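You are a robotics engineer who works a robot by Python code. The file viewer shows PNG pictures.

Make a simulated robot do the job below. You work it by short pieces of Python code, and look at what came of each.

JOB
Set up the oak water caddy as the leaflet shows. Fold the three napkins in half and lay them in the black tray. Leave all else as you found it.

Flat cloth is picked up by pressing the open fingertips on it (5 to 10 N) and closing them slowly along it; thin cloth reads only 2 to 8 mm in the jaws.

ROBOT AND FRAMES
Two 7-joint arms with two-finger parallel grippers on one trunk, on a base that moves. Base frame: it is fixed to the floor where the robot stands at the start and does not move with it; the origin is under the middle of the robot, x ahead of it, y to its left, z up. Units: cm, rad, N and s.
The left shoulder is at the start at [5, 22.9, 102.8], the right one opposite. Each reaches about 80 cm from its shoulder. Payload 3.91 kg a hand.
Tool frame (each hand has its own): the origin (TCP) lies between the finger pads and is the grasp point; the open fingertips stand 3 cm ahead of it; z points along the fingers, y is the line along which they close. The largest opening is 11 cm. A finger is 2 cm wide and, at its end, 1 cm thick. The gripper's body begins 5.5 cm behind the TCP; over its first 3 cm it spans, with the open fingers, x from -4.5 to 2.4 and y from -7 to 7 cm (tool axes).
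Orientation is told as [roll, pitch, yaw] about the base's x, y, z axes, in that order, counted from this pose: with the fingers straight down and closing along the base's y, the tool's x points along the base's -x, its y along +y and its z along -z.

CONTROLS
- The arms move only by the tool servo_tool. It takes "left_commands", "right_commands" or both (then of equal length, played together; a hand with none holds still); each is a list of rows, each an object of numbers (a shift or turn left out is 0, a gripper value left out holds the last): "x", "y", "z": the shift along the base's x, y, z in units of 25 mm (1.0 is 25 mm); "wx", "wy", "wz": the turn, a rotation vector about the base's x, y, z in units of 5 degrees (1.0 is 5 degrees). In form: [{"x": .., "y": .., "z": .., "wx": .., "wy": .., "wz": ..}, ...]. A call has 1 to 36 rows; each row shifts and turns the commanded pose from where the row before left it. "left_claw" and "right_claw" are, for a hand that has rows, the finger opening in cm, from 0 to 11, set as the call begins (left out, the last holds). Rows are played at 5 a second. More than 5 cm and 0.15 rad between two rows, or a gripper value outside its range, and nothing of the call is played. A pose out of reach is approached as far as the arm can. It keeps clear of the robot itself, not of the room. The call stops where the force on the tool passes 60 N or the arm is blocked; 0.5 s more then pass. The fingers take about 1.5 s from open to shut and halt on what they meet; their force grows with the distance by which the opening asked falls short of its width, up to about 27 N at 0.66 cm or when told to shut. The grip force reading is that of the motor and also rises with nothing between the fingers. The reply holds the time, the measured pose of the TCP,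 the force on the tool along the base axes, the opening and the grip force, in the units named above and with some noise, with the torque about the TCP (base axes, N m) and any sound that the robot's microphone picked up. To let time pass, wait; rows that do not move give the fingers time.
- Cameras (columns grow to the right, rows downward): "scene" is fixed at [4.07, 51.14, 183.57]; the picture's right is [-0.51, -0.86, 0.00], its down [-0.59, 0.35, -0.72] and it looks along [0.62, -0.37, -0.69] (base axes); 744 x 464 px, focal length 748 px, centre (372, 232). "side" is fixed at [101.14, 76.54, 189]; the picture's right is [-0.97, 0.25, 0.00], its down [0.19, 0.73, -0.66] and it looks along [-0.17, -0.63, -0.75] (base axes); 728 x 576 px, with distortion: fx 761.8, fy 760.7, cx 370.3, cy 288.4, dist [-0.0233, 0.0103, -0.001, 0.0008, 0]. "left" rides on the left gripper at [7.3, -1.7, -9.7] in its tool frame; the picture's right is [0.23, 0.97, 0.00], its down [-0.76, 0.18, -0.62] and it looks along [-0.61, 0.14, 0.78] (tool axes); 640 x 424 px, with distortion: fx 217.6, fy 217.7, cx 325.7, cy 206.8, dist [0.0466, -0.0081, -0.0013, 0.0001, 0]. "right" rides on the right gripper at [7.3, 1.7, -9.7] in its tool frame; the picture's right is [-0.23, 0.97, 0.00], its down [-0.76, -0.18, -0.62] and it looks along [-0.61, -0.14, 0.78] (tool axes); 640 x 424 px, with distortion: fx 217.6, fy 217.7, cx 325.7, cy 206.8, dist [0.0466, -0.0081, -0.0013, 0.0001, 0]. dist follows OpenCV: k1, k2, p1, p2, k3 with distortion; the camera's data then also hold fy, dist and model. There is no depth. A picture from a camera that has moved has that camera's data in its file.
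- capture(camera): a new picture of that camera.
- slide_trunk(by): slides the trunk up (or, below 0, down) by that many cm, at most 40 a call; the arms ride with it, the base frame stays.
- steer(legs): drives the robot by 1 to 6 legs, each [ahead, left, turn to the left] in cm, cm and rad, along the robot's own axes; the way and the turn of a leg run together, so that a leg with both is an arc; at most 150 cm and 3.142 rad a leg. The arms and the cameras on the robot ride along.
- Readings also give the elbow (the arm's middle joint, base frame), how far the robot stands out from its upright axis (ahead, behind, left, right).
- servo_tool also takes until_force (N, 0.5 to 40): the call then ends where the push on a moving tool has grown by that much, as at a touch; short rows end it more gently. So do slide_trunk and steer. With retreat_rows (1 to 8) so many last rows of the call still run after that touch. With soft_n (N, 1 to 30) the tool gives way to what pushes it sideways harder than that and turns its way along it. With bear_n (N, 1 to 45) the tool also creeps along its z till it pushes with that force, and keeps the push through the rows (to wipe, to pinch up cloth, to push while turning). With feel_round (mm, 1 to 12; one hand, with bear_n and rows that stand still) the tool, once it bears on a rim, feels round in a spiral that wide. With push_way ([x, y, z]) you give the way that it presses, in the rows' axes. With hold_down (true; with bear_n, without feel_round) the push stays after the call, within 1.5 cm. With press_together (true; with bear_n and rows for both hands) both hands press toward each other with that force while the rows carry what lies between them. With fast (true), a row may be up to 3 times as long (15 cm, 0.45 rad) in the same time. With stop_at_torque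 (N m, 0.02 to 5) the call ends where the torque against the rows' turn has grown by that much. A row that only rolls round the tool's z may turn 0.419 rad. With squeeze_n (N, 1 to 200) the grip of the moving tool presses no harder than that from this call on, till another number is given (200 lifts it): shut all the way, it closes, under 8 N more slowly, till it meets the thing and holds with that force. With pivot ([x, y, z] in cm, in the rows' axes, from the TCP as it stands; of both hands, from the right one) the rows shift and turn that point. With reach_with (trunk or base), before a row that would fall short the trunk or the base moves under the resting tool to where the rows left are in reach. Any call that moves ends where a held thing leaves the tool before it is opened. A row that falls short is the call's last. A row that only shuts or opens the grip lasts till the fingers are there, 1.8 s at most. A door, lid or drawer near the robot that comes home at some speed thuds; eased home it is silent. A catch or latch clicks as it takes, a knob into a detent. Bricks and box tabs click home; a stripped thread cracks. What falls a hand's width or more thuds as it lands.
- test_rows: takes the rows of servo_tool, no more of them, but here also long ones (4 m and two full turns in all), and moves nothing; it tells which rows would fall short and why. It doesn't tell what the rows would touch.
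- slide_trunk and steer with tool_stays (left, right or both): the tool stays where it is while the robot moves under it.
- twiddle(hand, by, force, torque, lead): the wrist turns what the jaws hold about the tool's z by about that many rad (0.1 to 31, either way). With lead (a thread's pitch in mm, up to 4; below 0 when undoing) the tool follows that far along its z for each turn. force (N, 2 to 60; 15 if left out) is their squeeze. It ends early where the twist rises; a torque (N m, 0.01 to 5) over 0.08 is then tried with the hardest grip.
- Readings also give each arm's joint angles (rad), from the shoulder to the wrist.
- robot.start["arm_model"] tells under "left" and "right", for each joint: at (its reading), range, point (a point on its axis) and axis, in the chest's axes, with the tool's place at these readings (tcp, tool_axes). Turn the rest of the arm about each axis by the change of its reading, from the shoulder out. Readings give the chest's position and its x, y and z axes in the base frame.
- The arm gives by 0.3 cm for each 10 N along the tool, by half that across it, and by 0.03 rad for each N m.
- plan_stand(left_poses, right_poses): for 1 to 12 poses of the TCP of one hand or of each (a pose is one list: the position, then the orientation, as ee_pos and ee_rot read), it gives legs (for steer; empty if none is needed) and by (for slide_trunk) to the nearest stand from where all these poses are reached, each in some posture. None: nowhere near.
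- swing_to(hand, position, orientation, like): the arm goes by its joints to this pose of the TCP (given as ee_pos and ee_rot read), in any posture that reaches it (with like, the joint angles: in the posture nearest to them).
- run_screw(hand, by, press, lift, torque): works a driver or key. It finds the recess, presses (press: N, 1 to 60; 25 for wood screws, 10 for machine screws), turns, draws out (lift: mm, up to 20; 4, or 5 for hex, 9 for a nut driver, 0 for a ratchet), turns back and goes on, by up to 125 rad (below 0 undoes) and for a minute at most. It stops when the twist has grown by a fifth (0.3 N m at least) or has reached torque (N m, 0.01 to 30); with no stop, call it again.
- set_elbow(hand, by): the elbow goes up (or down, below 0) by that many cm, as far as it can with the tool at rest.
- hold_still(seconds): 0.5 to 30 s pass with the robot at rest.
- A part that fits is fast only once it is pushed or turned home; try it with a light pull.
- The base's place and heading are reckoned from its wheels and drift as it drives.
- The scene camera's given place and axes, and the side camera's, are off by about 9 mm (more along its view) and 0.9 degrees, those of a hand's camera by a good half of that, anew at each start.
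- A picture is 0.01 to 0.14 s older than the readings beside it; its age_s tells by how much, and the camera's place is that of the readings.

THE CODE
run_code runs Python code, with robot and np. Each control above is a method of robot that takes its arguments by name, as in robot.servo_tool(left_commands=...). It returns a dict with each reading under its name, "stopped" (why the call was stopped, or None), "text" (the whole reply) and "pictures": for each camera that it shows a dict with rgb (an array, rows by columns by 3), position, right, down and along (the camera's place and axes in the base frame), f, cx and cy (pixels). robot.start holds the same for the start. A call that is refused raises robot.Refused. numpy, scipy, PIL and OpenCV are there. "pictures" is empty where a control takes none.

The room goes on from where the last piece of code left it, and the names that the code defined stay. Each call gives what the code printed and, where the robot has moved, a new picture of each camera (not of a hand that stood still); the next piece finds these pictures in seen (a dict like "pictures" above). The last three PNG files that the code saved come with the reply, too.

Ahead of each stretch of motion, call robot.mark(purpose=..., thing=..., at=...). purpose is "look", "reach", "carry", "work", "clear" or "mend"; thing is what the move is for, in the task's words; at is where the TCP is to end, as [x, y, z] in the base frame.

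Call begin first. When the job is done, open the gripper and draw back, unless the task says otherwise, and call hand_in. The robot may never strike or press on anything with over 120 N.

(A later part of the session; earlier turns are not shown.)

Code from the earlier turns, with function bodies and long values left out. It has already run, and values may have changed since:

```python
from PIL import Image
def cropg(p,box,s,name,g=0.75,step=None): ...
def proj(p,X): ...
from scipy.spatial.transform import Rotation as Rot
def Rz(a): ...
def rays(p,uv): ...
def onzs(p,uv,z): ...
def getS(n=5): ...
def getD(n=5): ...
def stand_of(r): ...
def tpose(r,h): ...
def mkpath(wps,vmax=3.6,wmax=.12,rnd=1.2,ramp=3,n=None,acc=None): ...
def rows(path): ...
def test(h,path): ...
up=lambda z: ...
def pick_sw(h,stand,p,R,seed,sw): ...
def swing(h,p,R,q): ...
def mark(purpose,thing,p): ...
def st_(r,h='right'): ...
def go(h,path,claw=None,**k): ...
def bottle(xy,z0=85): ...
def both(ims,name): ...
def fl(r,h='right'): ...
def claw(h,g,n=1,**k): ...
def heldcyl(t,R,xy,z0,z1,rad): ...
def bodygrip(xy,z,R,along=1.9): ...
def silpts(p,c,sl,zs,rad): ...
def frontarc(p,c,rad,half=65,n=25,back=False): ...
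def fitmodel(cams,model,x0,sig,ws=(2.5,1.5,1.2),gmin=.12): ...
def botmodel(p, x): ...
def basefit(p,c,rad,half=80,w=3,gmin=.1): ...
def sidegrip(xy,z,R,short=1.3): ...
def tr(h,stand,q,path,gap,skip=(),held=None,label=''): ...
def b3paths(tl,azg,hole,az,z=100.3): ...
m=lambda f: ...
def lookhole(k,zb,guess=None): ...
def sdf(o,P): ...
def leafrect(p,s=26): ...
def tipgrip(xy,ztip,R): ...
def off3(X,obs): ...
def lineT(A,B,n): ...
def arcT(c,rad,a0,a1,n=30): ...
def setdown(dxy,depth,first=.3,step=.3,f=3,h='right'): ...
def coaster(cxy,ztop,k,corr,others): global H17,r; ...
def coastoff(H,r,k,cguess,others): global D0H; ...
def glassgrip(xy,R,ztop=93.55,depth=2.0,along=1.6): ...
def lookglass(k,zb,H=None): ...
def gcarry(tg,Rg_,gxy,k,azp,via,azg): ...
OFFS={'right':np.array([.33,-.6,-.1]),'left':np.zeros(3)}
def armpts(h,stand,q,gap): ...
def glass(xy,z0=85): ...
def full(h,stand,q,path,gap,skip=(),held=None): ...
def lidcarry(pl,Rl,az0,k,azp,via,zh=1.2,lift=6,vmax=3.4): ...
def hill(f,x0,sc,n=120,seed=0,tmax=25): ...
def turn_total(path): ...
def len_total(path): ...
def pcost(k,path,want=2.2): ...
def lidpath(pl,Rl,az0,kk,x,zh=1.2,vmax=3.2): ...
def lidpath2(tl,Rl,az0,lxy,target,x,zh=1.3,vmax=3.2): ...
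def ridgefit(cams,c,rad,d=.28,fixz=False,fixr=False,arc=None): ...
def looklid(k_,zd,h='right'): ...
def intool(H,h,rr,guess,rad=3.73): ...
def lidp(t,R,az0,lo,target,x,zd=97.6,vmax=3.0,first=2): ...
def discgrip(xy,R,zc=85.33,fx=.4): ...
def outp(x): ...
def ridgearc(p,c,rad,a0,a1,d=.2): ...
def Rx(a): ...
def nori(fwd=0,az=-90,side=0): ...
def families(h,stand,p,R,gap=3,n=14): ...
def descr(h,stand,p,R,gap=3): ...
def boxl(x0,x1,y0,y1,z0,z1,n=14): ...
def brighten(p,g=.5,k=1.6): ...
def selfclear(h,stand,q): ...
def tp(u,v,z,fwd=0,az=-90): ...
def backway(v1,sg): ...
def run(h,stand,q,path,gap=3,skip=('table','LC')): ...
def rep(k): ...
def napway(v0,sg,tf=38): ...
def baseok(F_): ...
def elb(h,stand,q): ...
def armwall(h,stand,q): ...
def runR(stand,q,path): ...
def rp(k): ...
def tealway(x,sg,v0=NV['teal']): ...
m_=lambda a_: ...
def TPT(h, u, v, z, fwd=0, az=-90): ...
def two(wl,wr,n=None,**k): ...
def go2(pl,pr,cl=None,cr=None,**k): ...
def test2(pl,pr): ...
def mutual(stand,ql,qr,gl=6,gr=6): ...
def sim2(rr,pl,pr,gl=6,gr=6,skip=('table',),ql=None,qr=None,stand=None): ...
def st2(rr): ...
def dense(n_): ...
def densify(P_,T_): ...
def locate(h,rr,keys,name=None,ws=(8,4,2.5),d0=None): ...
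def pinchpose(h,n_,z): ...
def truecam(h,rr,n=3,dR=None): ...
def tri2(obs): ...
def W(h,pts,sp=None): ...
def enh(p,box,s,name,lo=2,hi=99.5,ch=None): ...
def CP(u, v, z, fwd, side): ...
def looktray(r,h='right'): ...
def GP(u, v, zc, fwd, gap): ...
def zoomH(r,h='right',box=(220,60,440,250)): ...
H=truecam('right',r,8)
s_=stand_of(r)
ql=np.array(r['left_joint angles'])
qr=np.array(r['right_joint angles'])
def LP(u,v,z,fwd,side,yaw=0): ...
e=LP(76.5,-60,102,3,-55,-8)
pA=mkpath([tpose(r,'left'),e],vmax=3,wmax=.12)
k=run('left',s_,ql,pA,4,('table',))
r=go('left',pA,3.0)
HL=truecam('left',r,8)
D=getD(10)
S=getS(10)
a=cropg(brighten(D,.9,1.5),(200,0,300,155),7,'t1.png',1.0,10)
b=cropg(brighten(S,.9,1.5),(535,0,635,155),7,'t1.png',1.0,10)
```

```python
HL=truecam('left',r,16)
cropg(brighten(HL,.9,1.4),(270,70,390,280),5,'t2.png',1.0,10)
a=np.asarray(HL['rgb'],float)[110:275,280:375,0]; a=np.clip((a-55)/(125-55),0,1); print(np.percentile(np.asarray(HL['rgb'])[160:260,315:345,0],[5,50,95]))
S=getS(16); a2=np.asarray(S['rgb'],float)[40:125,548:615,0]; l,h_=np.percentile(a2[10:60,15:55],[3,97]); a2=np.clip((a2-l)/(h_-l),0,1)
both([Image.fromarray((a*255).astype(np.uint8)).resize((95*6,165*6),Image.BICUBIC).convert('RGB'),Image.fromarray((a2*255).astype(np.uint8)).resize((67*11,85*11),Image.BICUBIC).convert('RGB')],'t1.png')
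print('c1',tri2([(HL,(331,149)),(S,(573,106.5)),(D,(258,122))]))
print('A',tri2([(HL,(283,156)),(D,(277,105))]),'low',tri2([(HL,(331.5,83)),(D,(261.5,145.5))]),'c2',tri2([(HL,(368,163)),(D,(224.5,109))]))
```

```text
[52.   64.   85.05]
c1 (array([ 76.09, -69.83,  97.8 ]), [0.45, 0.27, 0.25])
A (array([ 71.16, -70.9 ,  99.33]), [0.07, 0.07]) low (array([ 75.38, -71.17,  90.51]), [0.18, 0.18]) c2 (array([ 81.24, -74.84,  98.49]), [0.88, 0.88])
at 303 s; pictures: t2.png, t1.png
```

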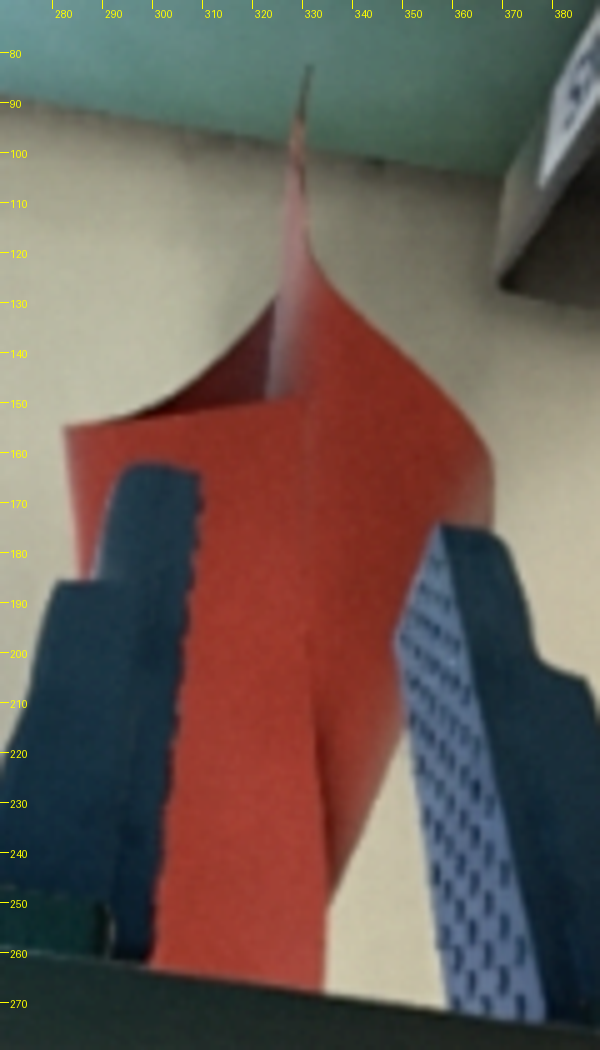

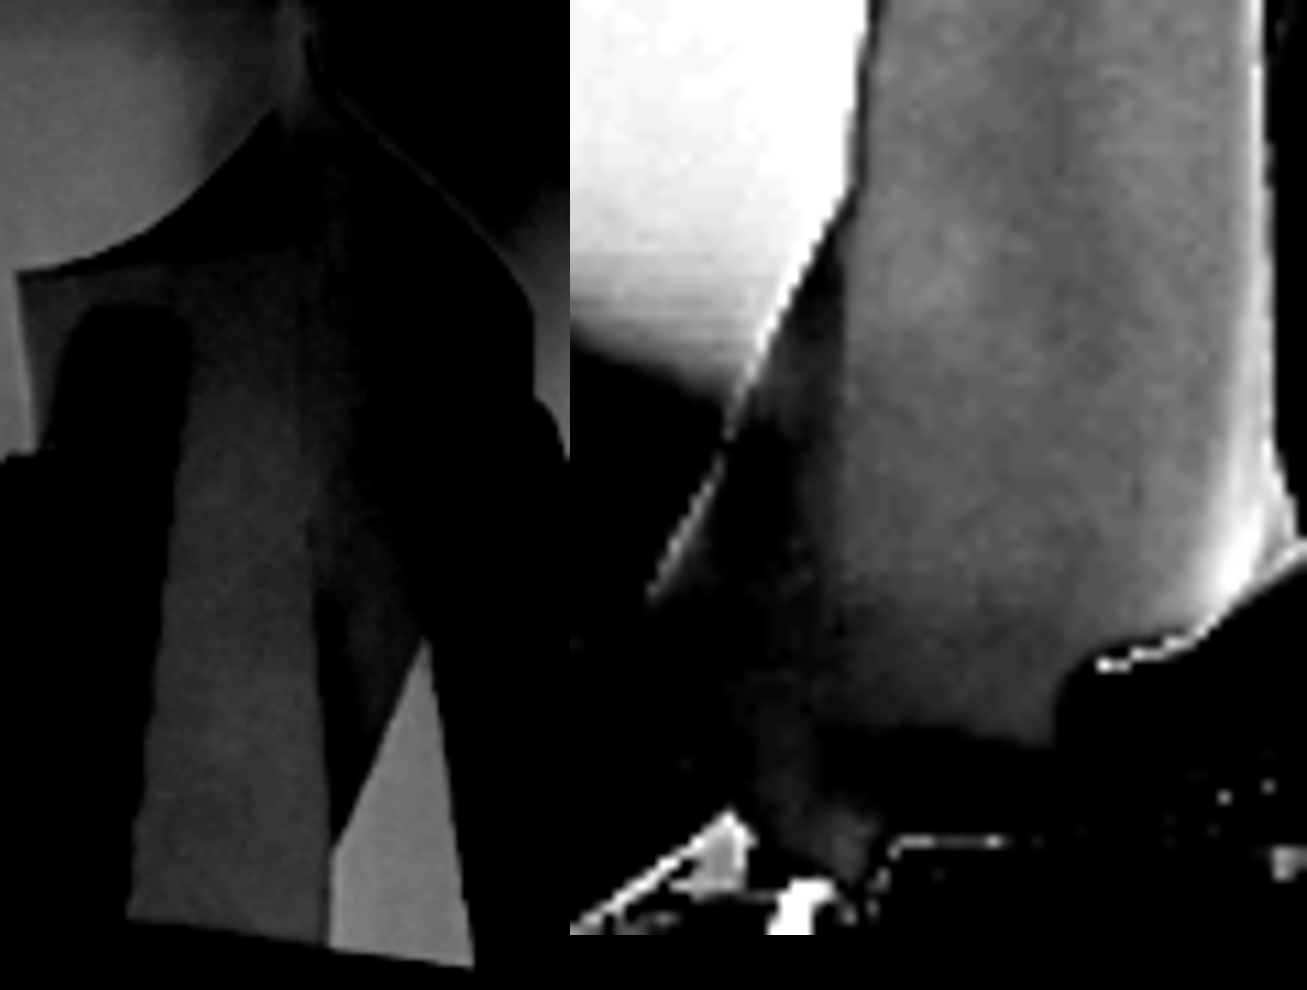

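```python
s_=stand_of(r); ql=np.array(r['left_joint angles']); qr=np.array(r['right_joint angles']); p0,R0_=tpose(r,'right')
for a in(-75,-170,45):
    pA=mkpath([(p0,R0_@Rz(np.radians(x))) for x in np.linspace(0,a,5)],wmax=.14)
    k=run('right',s_,qr,pA,0,('table',)); print(a,len(pA)-1,rep(k),k and k['Q'][-1]); test('right',pA)
```

```text
-75 13 mg 0.20 sp 0.09 cl (-2.9, 'wall', 'elbow', 13) self 4.4 wall -2.9 tab 12.5 sw [176, 172, 162, 154, 147] [ 0.65  0.45 -0.37  2.31  0.48 -1.64  0.71]
test: every row is in reach
-170 25 mg 0.20 sp 0.11 cl (-11.5, 'wall', 'elbow', 24) self 4.4 wall -11.5 tab 12.5 sw [176, 172, 162, 153, 144, 136, 129, 123, 118] [ 0.95  0.83 -0.78  2.31  0.65 -1.39 -0.56]
test: every row is in reach
45 9 mg 0.10 sp 0.08 cl (9.0, 'wall', 'body', 9) self 1.6 wall 9.0 tab 12.3 sw [176, -178, -169, -164] [ 0.52 -0.3   0.02  2.31  0.01 -1.84  2.04]
test: every row is in reach
at 303 s; pictures: scene, side
```

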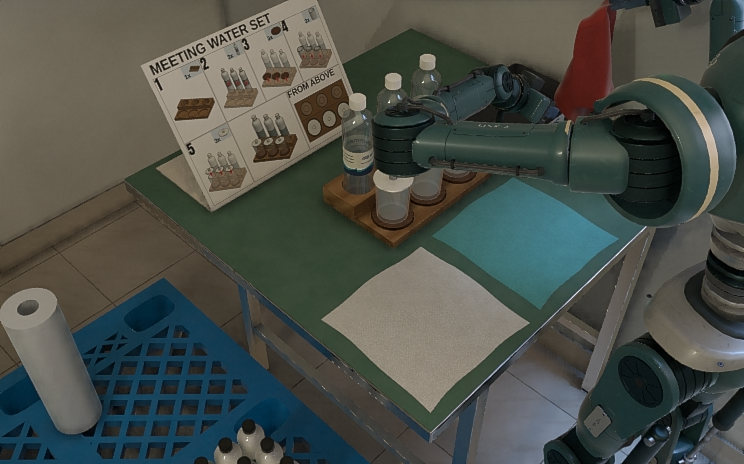

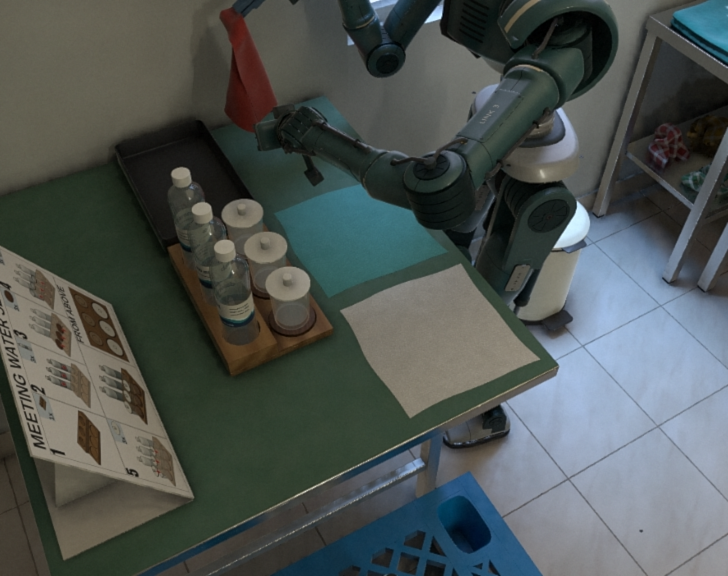

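```python
def pdist(uv,poly):
    poly=np.array(poly,float); best=1e9
    for a_,b_ in zip(poly[:-1],poly[1:]):
        t_=np.clip((uv-a_)@(b_-a_)/((b_-a_)@(b_-a_)),0,1); best=min(best,np.linalg.norm(uv-a_-t_*(b_-a_)))
    return best
eS=[(571.5,108),(572.5,80),(572.5,58),(573.5,42),(576,28),(579,21),(590,14),(600,6)]
for uv in[(257.5,121),(251,104),(245.5,89),(240,78),(235,60),(232,47),(228,38),(226,29)]:
    zs=np.arange(92,120,.1); P=np.array([onzs(D,np.array([uv],float),z)[0] for z in zs]); d=[pdist(x,eS) for x in proj(S,P)]; i=int(np.argmin(d))
    print(uv,P[i].round(1),round(d[i],1),'HL',proj(HL,P[i][None])[0].round(0),'H',proj(H,P[i][None])[0].round(0))
def yawR(p_tip,yaw,fwd):
    R_=Rz(np.radians(yaw))@nori(fwd,-90,0); return (np.array(p_tip,float)-3*R_[:,2]-OFFS['right'],R_)
for pt,yw in[((75,-70,118.5),25),((75,-66,118.5),35),((74,-64,118.5),45),((73,-60,118.5),50),((72,-58,118.5),60)]:
    pA=mkpath([tpose(r,'right'),yawR(pt,yw,59)],wmax=.1)
    k=run('right',s_,qr,pA,0,('table',)); print(pt,yw,len(pA)-1,rep(k),k and k['Q'][-1])
```

```text
(257.5, 121) [ 76.  -69.6  98.1] 0.1 HL [326. 150.] H [151. 103.]
(251, 104) [ 76.8 -69.7 102.3] 0.0 HL [328. 189.] H [180.  99.]
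(245.5, 89) [ 77.6 -69.5 106. ] 0.2 HL [329. 223.] H [209.  91.]
(240, 78) [ 78.2 -69.9 108.4] 0.1 HL [331. 244.] H [234.  91.]
(235, 60) [ 78.7 -69.8 112.4] 0.2 HL [330. 278.] H [271.  83.]
(232, 47) [ 78.8 -70.3 114.8] 0.1 HL [327. 296.] H [297.  87.]
(228, 38) [ 78.6 -72.3 115.5] 0.2 HL [325. 294.] H [311. 116.]
(226, 29) [ 78.1 -74.2 116.2] 0.3 HL [320. 292.] H [321. 143.]
(75, -70, 118.5) 25 8 mg 0.18 sp 0.08 cl (7.2, 'wall', 'wrist', 8) self 4.4 wall 7.2 tab 12.5 sw [176, 177, 179] [ 0.56 -0.01 -0.03  2.22  0.63 -1.82  1.34]
(75, -66, 118.5) 35 10 mg 0.17 sp 0.08 cl (8.4, 'wall', 'wrist', 9) self 4.2 wall 8.4 tab 12.5 sw [176, 177, 179, 179] [ 0.58 -0.04 -0.06  2.17  0.72 -1.83  1.28]
(74, -64, 118.5) 45 11 mg 0.13 sp 0.09 cl (7.9, 'wall', 'wrist', 8) self 4.2 wall 7.9 tab 12.5 sw [176, 177, 179, -179] [ 0.6  -0.05 -0.05  2.13  0.86 -1.87  1.2 ]
(73, -60, 118.5) 50 12 mg 0.13 sp 0.08 cl (9.8, 'wall', 'wrist', 5) self 3.6 wall 9.8 tab 12.5 sw [176, 177, 179, -179, -179] [ 0.59 -0.09 -0.12  2.14  0.87 -1.88  1.2 ]
(72, -58, 118.5) 60 14 mg 0.09 sp 0.08 cl (9.4, 'wall', 'wrist', 6) self 3.6 wall 9.4 tab 12.5 sw [176, 177, 179, -179, -179] [ 0.61 -0.11 -0.13  2.08  0.99 -1.92  1.13]
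at 303 s; pictures: none, as the robot has not moved
```

```python
eR=yawR((74,-64,118.5),50,59); eL=LP(72.8,-53.0,107.5,0,-55,-16)
pl,pr=two([tpose(r,'left'),eL],[tpose(r,'right'),eR],wmax=.075,ramp=4)
sim2(r,pl,pr,3,0)
mark('mend','red napkin',eR[0]); r=go2(pl,pr); st2(r)
def lookair(r):
    HL=truecam('left',r,12); D=getD(10); S=getS(10); H=truecam('right',r,6)
    t,R=tpose(r,'right'); tip=t+3*R[:,2]+OFFS['right']; c=tip-[0,0,14]; ud=proj(D,c[None])[0].astype(int); us=proj(S,c[None])[0].astype(int)
    a=cropg(brighten(D,.9,1.5),(ud[0]-50,max(0,ud[1]-80),ud[0]+50,ud[1]+80),6,'t1.png',1.0,10); b=cropg(brighten(S,.9,1.5),(us[0]-50,max(0,us[1]-80),us[0]+50,us[1]+80),6,'t1.png',1.0,10); both([a,b],'t1.png')
    a=cropg(brighten(HL,.9,1.4),(240,20,430,280),4,'t2.png',1.0,20); b=cropg(brighten(H,.9,1.2),(60,0,360,260),3,'t2.png',1.0,20); both([a,b],'t2.png')
    return D,S,HL,H
D,S,HL,H=lookair(r)
```

```text
16 rows
 L mg 0.53 sp 0.03 cl (8.7, 'knobR', 'body', 0) self 10.8 wall 29.9 tab 25.5 sw [-88, -88, -89, -90, -90, -91] 
 R mg 0.11 sp 0.07 cl (6.8, 'wall', 'wrist', 13) self 4.3 wall 6.8 tab 12.5 sw [176, 177, 178, 179, -179, -179]
 elbow-wall 9.4 mutual (13.9, 'finger', 'finger') 
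 ql [ 1.32  0.99 -1.52  1.98  2.07 -0.72 -0.89] qr [ 0.62 -0.04 -0.03  2.07  0.94 -1.89  1.14]
left stop: None | t 306.4 | T [ 73.14 -50.19 109.4 ] z [-0.226, -0.786, -0.576] gap 2.96 grip 0.1 F [0.08 0.29 0.7 ] M [ 0.08 -0.03  0.  ] 
   q [ 1.32  0.99 -1.52  1.99  2.06 -0.72 -0.89] sw -91 elbow [ 67.82  -6.9  123.39] stand [ 31.35 -45.39 -17.57 127.95]
   ["left joints allow a turn about the tool's z of: [2.269, -4.363]", "right joints allow a turn about the tool's z of: [1.92, -4.363]"]
right stop: None | t 306.4 | T [ 73.02 -65.13 120.37] z [0.552, 0.656, -0.514] gap 0.2 grip 11.1 F [-0.07  0.12 -1.  ] M [ 0.08 -0.06 -0.02] 
   q [ 0.64  0.15 -0.15  2.07  1.08 -1.73  1.24] sw 168 elbow [ 46.95 -78.87 104.5 ] stand [ 31.35 -45.39 -17.57 127.95]
   ["left joints allow a turn about the tool's z of: [2.269, -4.363]", "right joints allow a turn about the tool's z of: [1.92, -4.363]"]
   right elbow-wall 4.9 self 6.0
at 307 s; pictures: scene, right, left, side, t1.png, t2.png
```

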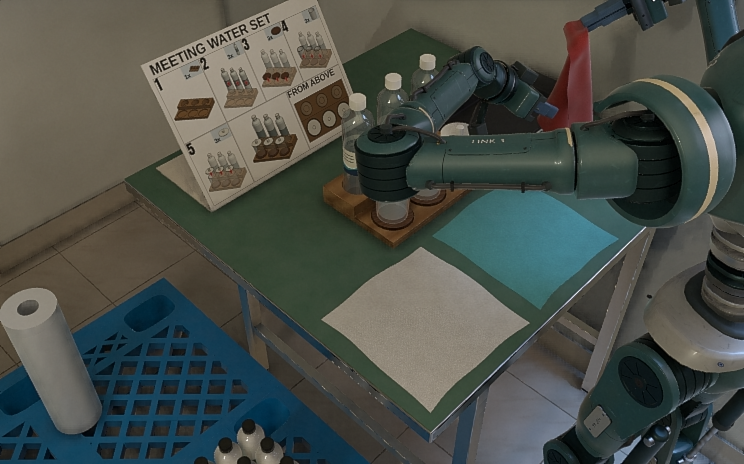

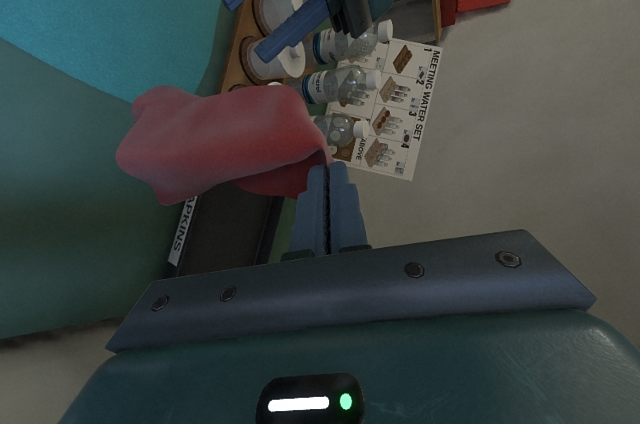

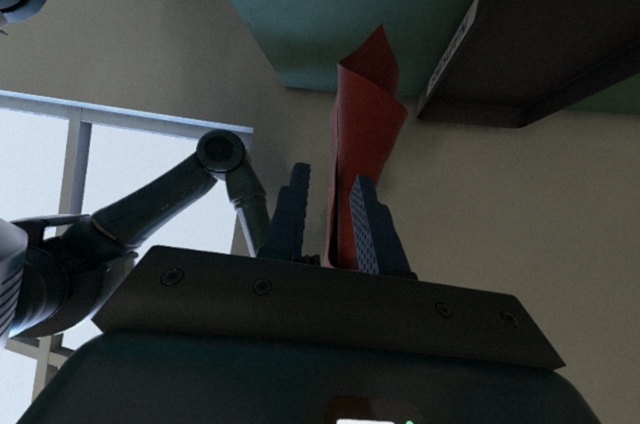

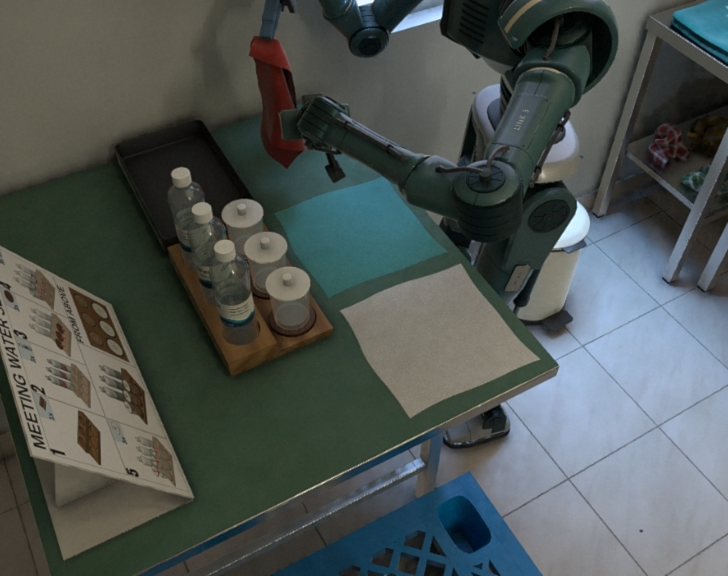

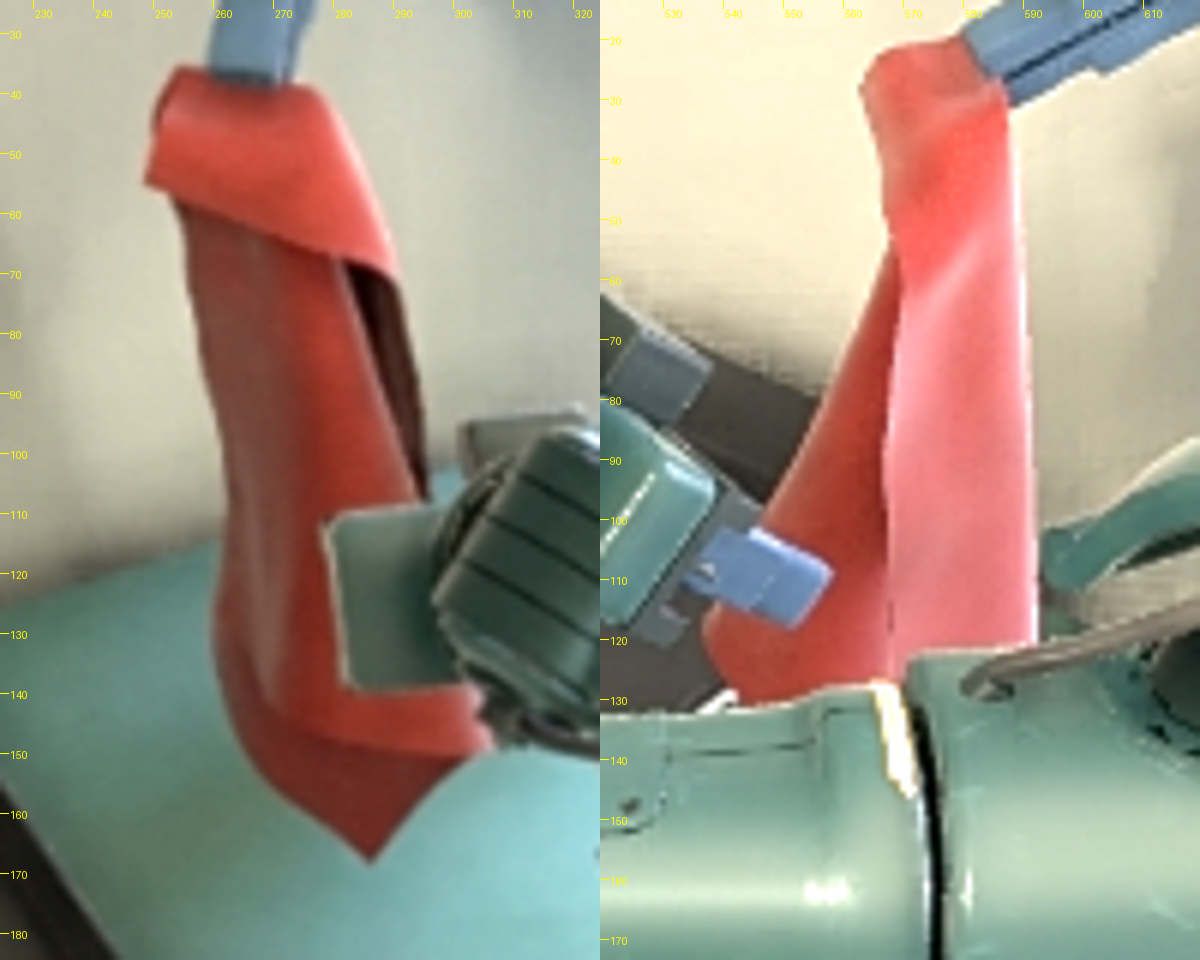

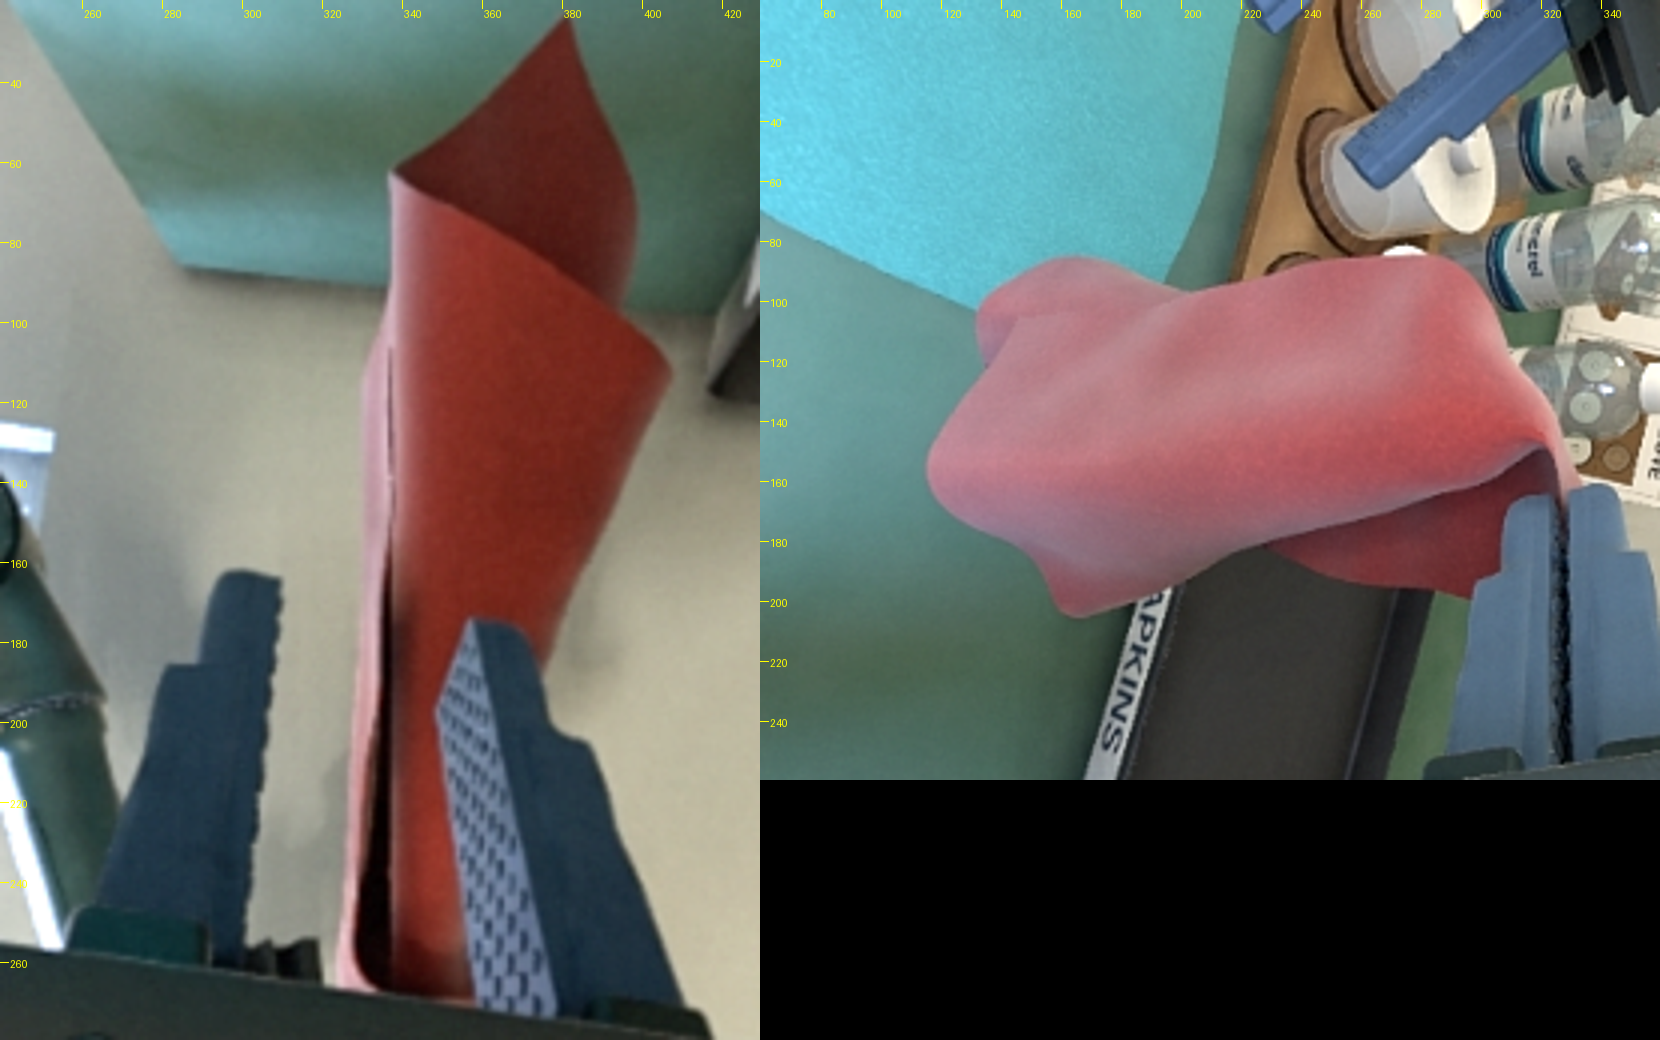

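```python
eS=[(568,135),(567.5,118),(566.8,95),(568.5,72),(569.5,62),(567.5,50)]
for uv in[(336.5,100),(336.5,120),(336.5,150),(335,175),(332,210),(328,250)]:
    v_=rays(HL,np.array([uv],float))[0]; v_/=np.linalg.norm(v_); P=HL['position']+np.arange(14,30,.05)[:,None]*v_; d=[pdist(x,eS) for x in proj(S,P)]; i=int(np.argmin(d))
    print(uv,P[i].round(1),round(d[i],1),'S',proj(S,P[i][None])[0].round(0),'D',proj(D,P[i][None])[0].round(0),'H',proj(H,P[i][None])[0].round(0))
t,R=tpose(r,'left'); tipL=t+3*R[:,2]+OFFS['left']; print(tipL,R.round(2))
for y in(-1.48,1.48):
    for x in(-1,1): P=tipL+R@[x,y,0]; print(x,y,P.round(1),proj(HL,P[None])[0].round(0),proj(S,P[None])[0].round(0),proj(H,P[None])[0].round(0))
```

```text
(336.5, 100) [ 70.9 -60.3  99. ] 0.1 S [568. 132.] D [301. 135.] H [158. 110.]
(336.5, 120) [ 71.3 -60.2 101. ] 0.1 S [568. 123.] D [299. 128.] H [172. 111.]
(336.5, 150) [ 71.9 -59.9 103.9] 0.0 S [567. 110.] D [296. 116.] H [196. 110.]
(335, 175) [ 72.2 -59.5 106.4] 0.0 S [567.  99.] D [294. 107.] H [216. 107.]
(332, 210) [ 72.6 -59.2 109.8] 0.1 S [568.  83.] D [292.  93.] H [246. 104.]
(328, 250) [ 72.9 -59.  113.6] 0.0 S [569.  64.] D [289.  75.] H [284. 101.]
[ 72.75 -53.   107.51] [[ 0.16  0.96 -0.23]
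 [ 0.55 -0.28 -0.79]
 [-0.82  0.   -0.58]]
-1 -1.48 [ 71.2 -53.1 108.3] [306. 190.] [553. 106.] [239.  23.]
1 -1.48 [ 71.5 -52.  106.7] [312. 164.] [547. 116.] [233.  19.]
-1 1.48 [ 74.  -54.  108.3] [347. 197.] [543.  98.] [263.  61.]
1 1.48 [ 74.3 -52.9 106.7] [356. 173.] [536. 107.] [257.  55.]
at 307 s; pictures: none, as the robot has not moved
```

```python
ez=np.array([[70.7,-60.4,98],[71.3,-60.2,101],[71.9,-59.9,103.9],[72.2,-59.5,106.4],[72.6,-59.2,109.8]])
def EP(z,depth,off=-.75):
    e=np.array([np.interp(z+max(0,depth)*.5,ez[:,2],ez[:,i]) for i in(0,1)]); c=e+depth*np.array([-.276,-.961])+off*np.array([.961,-.276]); return LP(c[0],c[1],z,0,-55,-16)
pA=mkpath([tpose(r,'left'),EP(106,-1.5),EP(104,2.0),EP(99.8,2.6)],vmax=1.2,rnd=1.2)
s_=stand_of(r); k=run('left',s_,np.array(r['left_joint angles']),pA,3,('table',)); print(len(pA)-1,rep(k),mutual(s_,k['Q'][-1],np.array(r['right_joint angles']),3,0))
mark('mend','red napkin',pA[-1][0]); r=go('left',pA); st_(r,'left')
D,S,HL,H=lookair(r)
```

```text
15 mg 0.53 sp 0.03 cl (10.5, 'lidR', 'body', 15) self 10.3 wall 27.1 tab 23.4 sw [-91, -91, -91, -91, -90, -90] (10.7, 'body', 'finger')
left stop: None | t 310.0 | T [ 70.33 -59.71 101.62] z [-0.23, -0.788, -0.571] gap 2.96 grip 0.0 F [-0.22  0.37  1.  ] M [ 0.12 -0.06  0.03] 
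   q [ 1.24  0.66 -1.67  1.83  1.84 -0.49 -0.73] sw -90 elbow [ 71.45 -15.69 119.58] stand [ 31.36 -45.38 -17.57 128.  ]
   ["left joints allow a turn about the tool's z of: [2.269, -4.363]"]
at 311 s; pictures: scene, left, side, t1.png, t2.png
```

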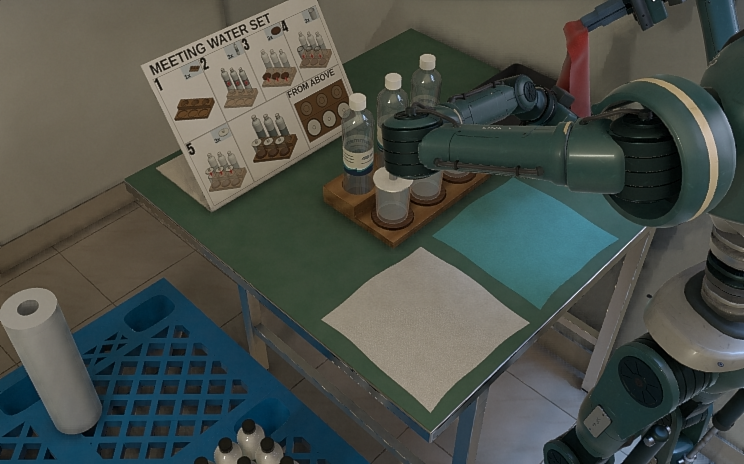

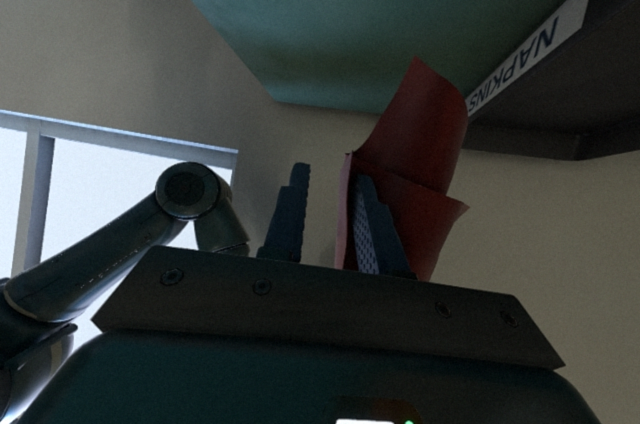

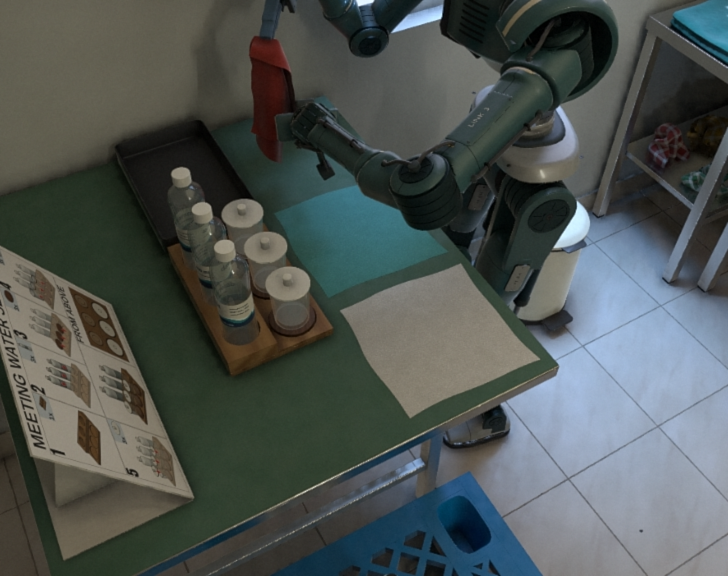

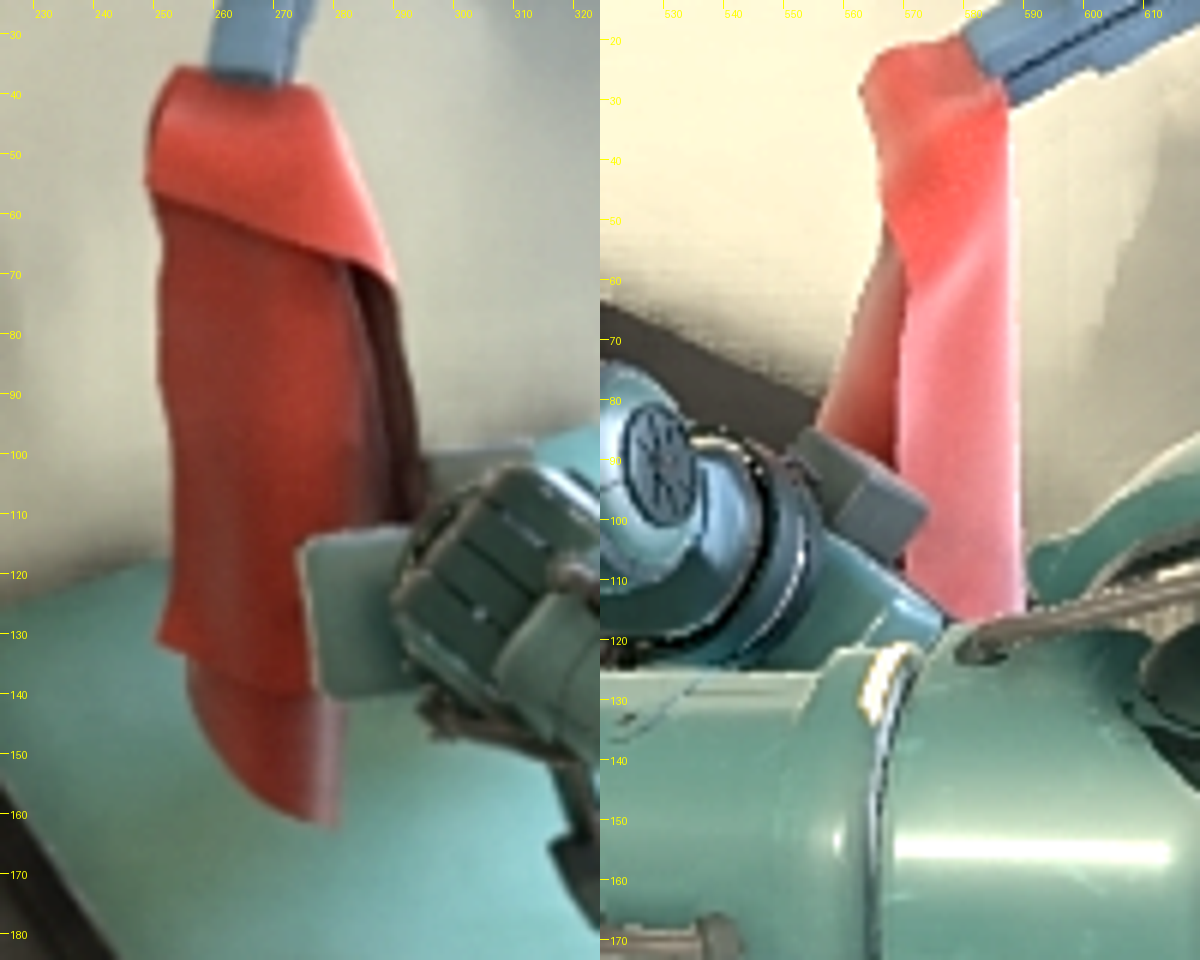

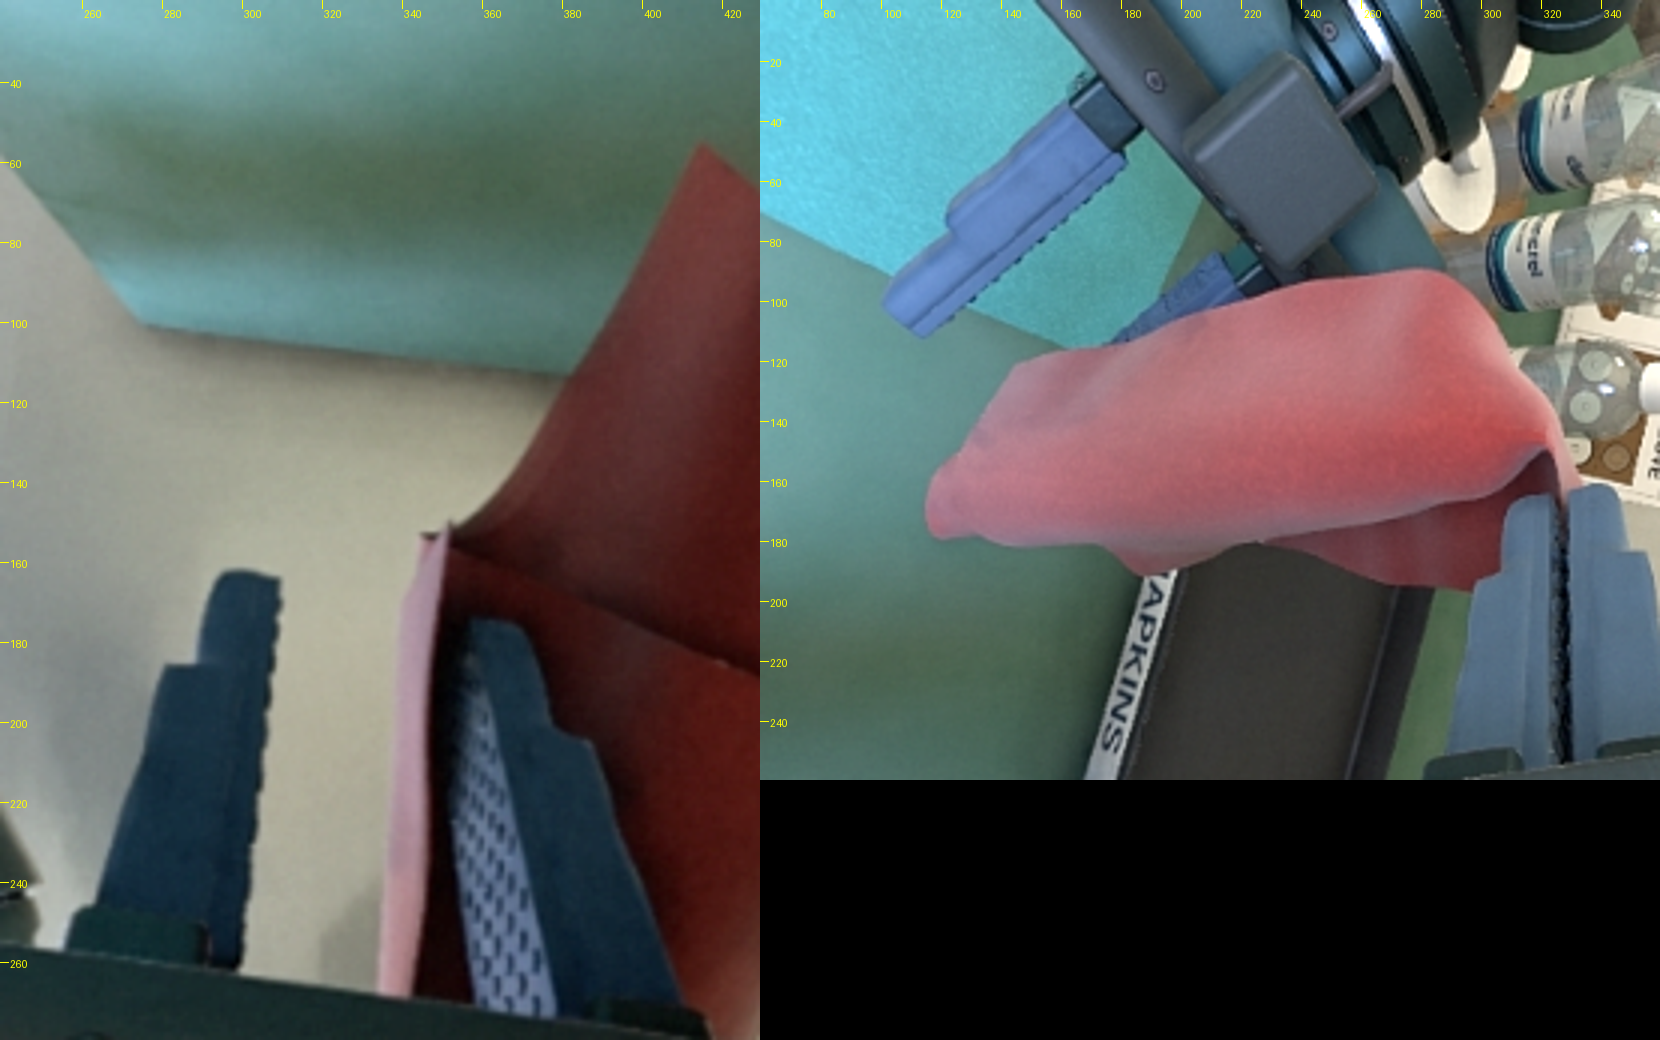

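```python
t,R=tpose(r,'left'); tipL=t+3*R[:,2]+OFFS['left']
c,e=tri2([(HL,(352,150)),(H,(145,121))]); print(c,e,'in tool frame from tips',(c-tipL)@R)
eH=[(145,121),(160,116),(177,114),(200,103),(245,93)]
for uv in[(349,175),(347,200),(346,225),(344,250)]:
    v_=rays(HL,np.array([uv],float))[0]; v_/=np.linalg.norm(v_); P=HL['position']+np.arange(8,25,.05)[:,None]*v_; d=[pdist(x,eH) for x in proj(H,P)]; i=int(np.argmin(d)); print(uv,P[i].round(1),round(d[i],1),((P[i]-tipL)@R).round(1))
```

```text
[ 70.87 -61.55  97.6 ] [0.17, 0.17] in tool frame from tips [2.45 0.63 0.24]
(349, 175) [ 71.2 -60.8  99.3] 0.2 [ 1.6  0.7 -1.4]
(347, 200) [ 71.4 -60.6 100.7] 0.2 [ 0.5  0.8 -2.4]
(346, 225) [ 71.6 -60.1 102.1] 0.1 [-0.4  0.9 -3.6]
(344, 250) [ 71.8 -59.6 103.4] 0.0 [-1.1  0.9 -4.8]
at 311 s; pictures: none, as the robot has not moved
```

```python
mark('mend','red napkin',tpose(r,'left')[0])
r=robot.servo_tool(left_commands=[{}]*5,left_claw=0,squeeze_n=14); st_(r,'left')
HL=truecam('left',r,8); H=truecam('right',r,6)
a=cropg(brighten(HL,.9,1.4),(240,20,480,280),3,'t2.png',1.0,20); b=cropg(brighten(H,.9,1.2),(60,0,360,260),3,'t2.png',1.0,20); both([a,b],'t2.png')
wl=[tpose(r,'left'),LP(71.5,-62.0,102.5,3,-42,-11),LP(74,-62.3,108.5,8,-18,-5),LP(77,-63.3,113.5,15,8,0)]
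wr=[tpose(r,'right'),yawR((75,-73,118),30,58),yawR((76,-79.8,115.5),12,54),yawR((77,-82.5,111.5),0,48)]
def par(wl,wr,n,ramp=3):   # both hands by one common parameter, so that their spacing holds
    from scipy.interpolate import CubicSpline
    from scipy.spatial.transform import RotationSpline
    d=np.max([np.linalg.norm(np.diff([w[0] for w in ws],axis=0),axis=1) for ws in(wl,wr)],axis=0); s=np.r_[0,np.cumsum(d)]
    tt=np.linspace(0,n,n*20+1); v=np.minimum(1,np.minimum(tt,n-tt)/ramp); c_=np.r_[0,np.cumsum((v[1:]+v[:-1])/2)]; fr=c_[::20]/c_[-1]*s[-1]
    out=[]
    for ws in(wl,wr):
        P=CubicSpline(s,[w[0] for w in ws],bc_type='natural')(fr); Rs=RotationSpline(s,Rot.from_matrix([w[1] for w in ws]))(fr).as_matrix(); out.append(list(zip(P,Rs)))
    return out
def tips(h,path): return np.array([p+3*R[:,2]+OFFS[h] for p,R in path])
pl,pr=par(wl,wr,18); sim2(r,pl,pr,0,0); print(np.linalg.norm(tips('left',pl)-tips('right',pr),axis=1).round(1))
```

```text
left stop: None | t 313.3 | T [ 70.25 -59.63 101.67] z [-0.225, -0.791, -0.569] gap 0.17 grip 13.2 F [ 0.1  -0.03  0.9 ] M [ 0.12 -0.04 -0.01] 
   q [ 1.25  0.67 -1.68  1.84  1.82 -0.48 -0.72] sw -90 elbow [ 71.48 -15.58 119.7 ] stand [ 31.36 -45.39 -17.57 128.  ]
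   ['left_mean force: [-0.01, -0.05, 0.85]', 'right_mean force: [-0.09, 0.18, -0.95]', "left joints allow a turn about the tool's z of: [2.269, -4.363]"]
18 rows
 L mg 0.38 sp 0.11 cl (10.5, 'lidR', 'body', 0) self 5.8 wall 18.9 tab 23.4 sw [-90, -87, -83, -80, -74, -67, -63] 
 R mg 0.28 sp 0.05 cl (1.3, 'wall', 'elbow', 12) self 6.0 wall 1.3 tab 14.2 sw [168, 167, 167, 166, 165, 163, 163]
 elbow-wall 1.3 mutual (3.9, 'body', 'cam') 
 ql [ 1.96 -0.02 -1.86  1.36  1.76 -1.53  0.03] qr [ 0.52  0.29 -0.09  2.07  0.47 -1.69  1.61]
[19.2 19.1 19.1 19.2 19.2 19.3 19.4 19.3 19.3 19.1 19.  19.  19.  18.9 18.9 18.9 19.1 19.2 19.3]
at 313 s; pictures: scene, left, side, t2.png
```

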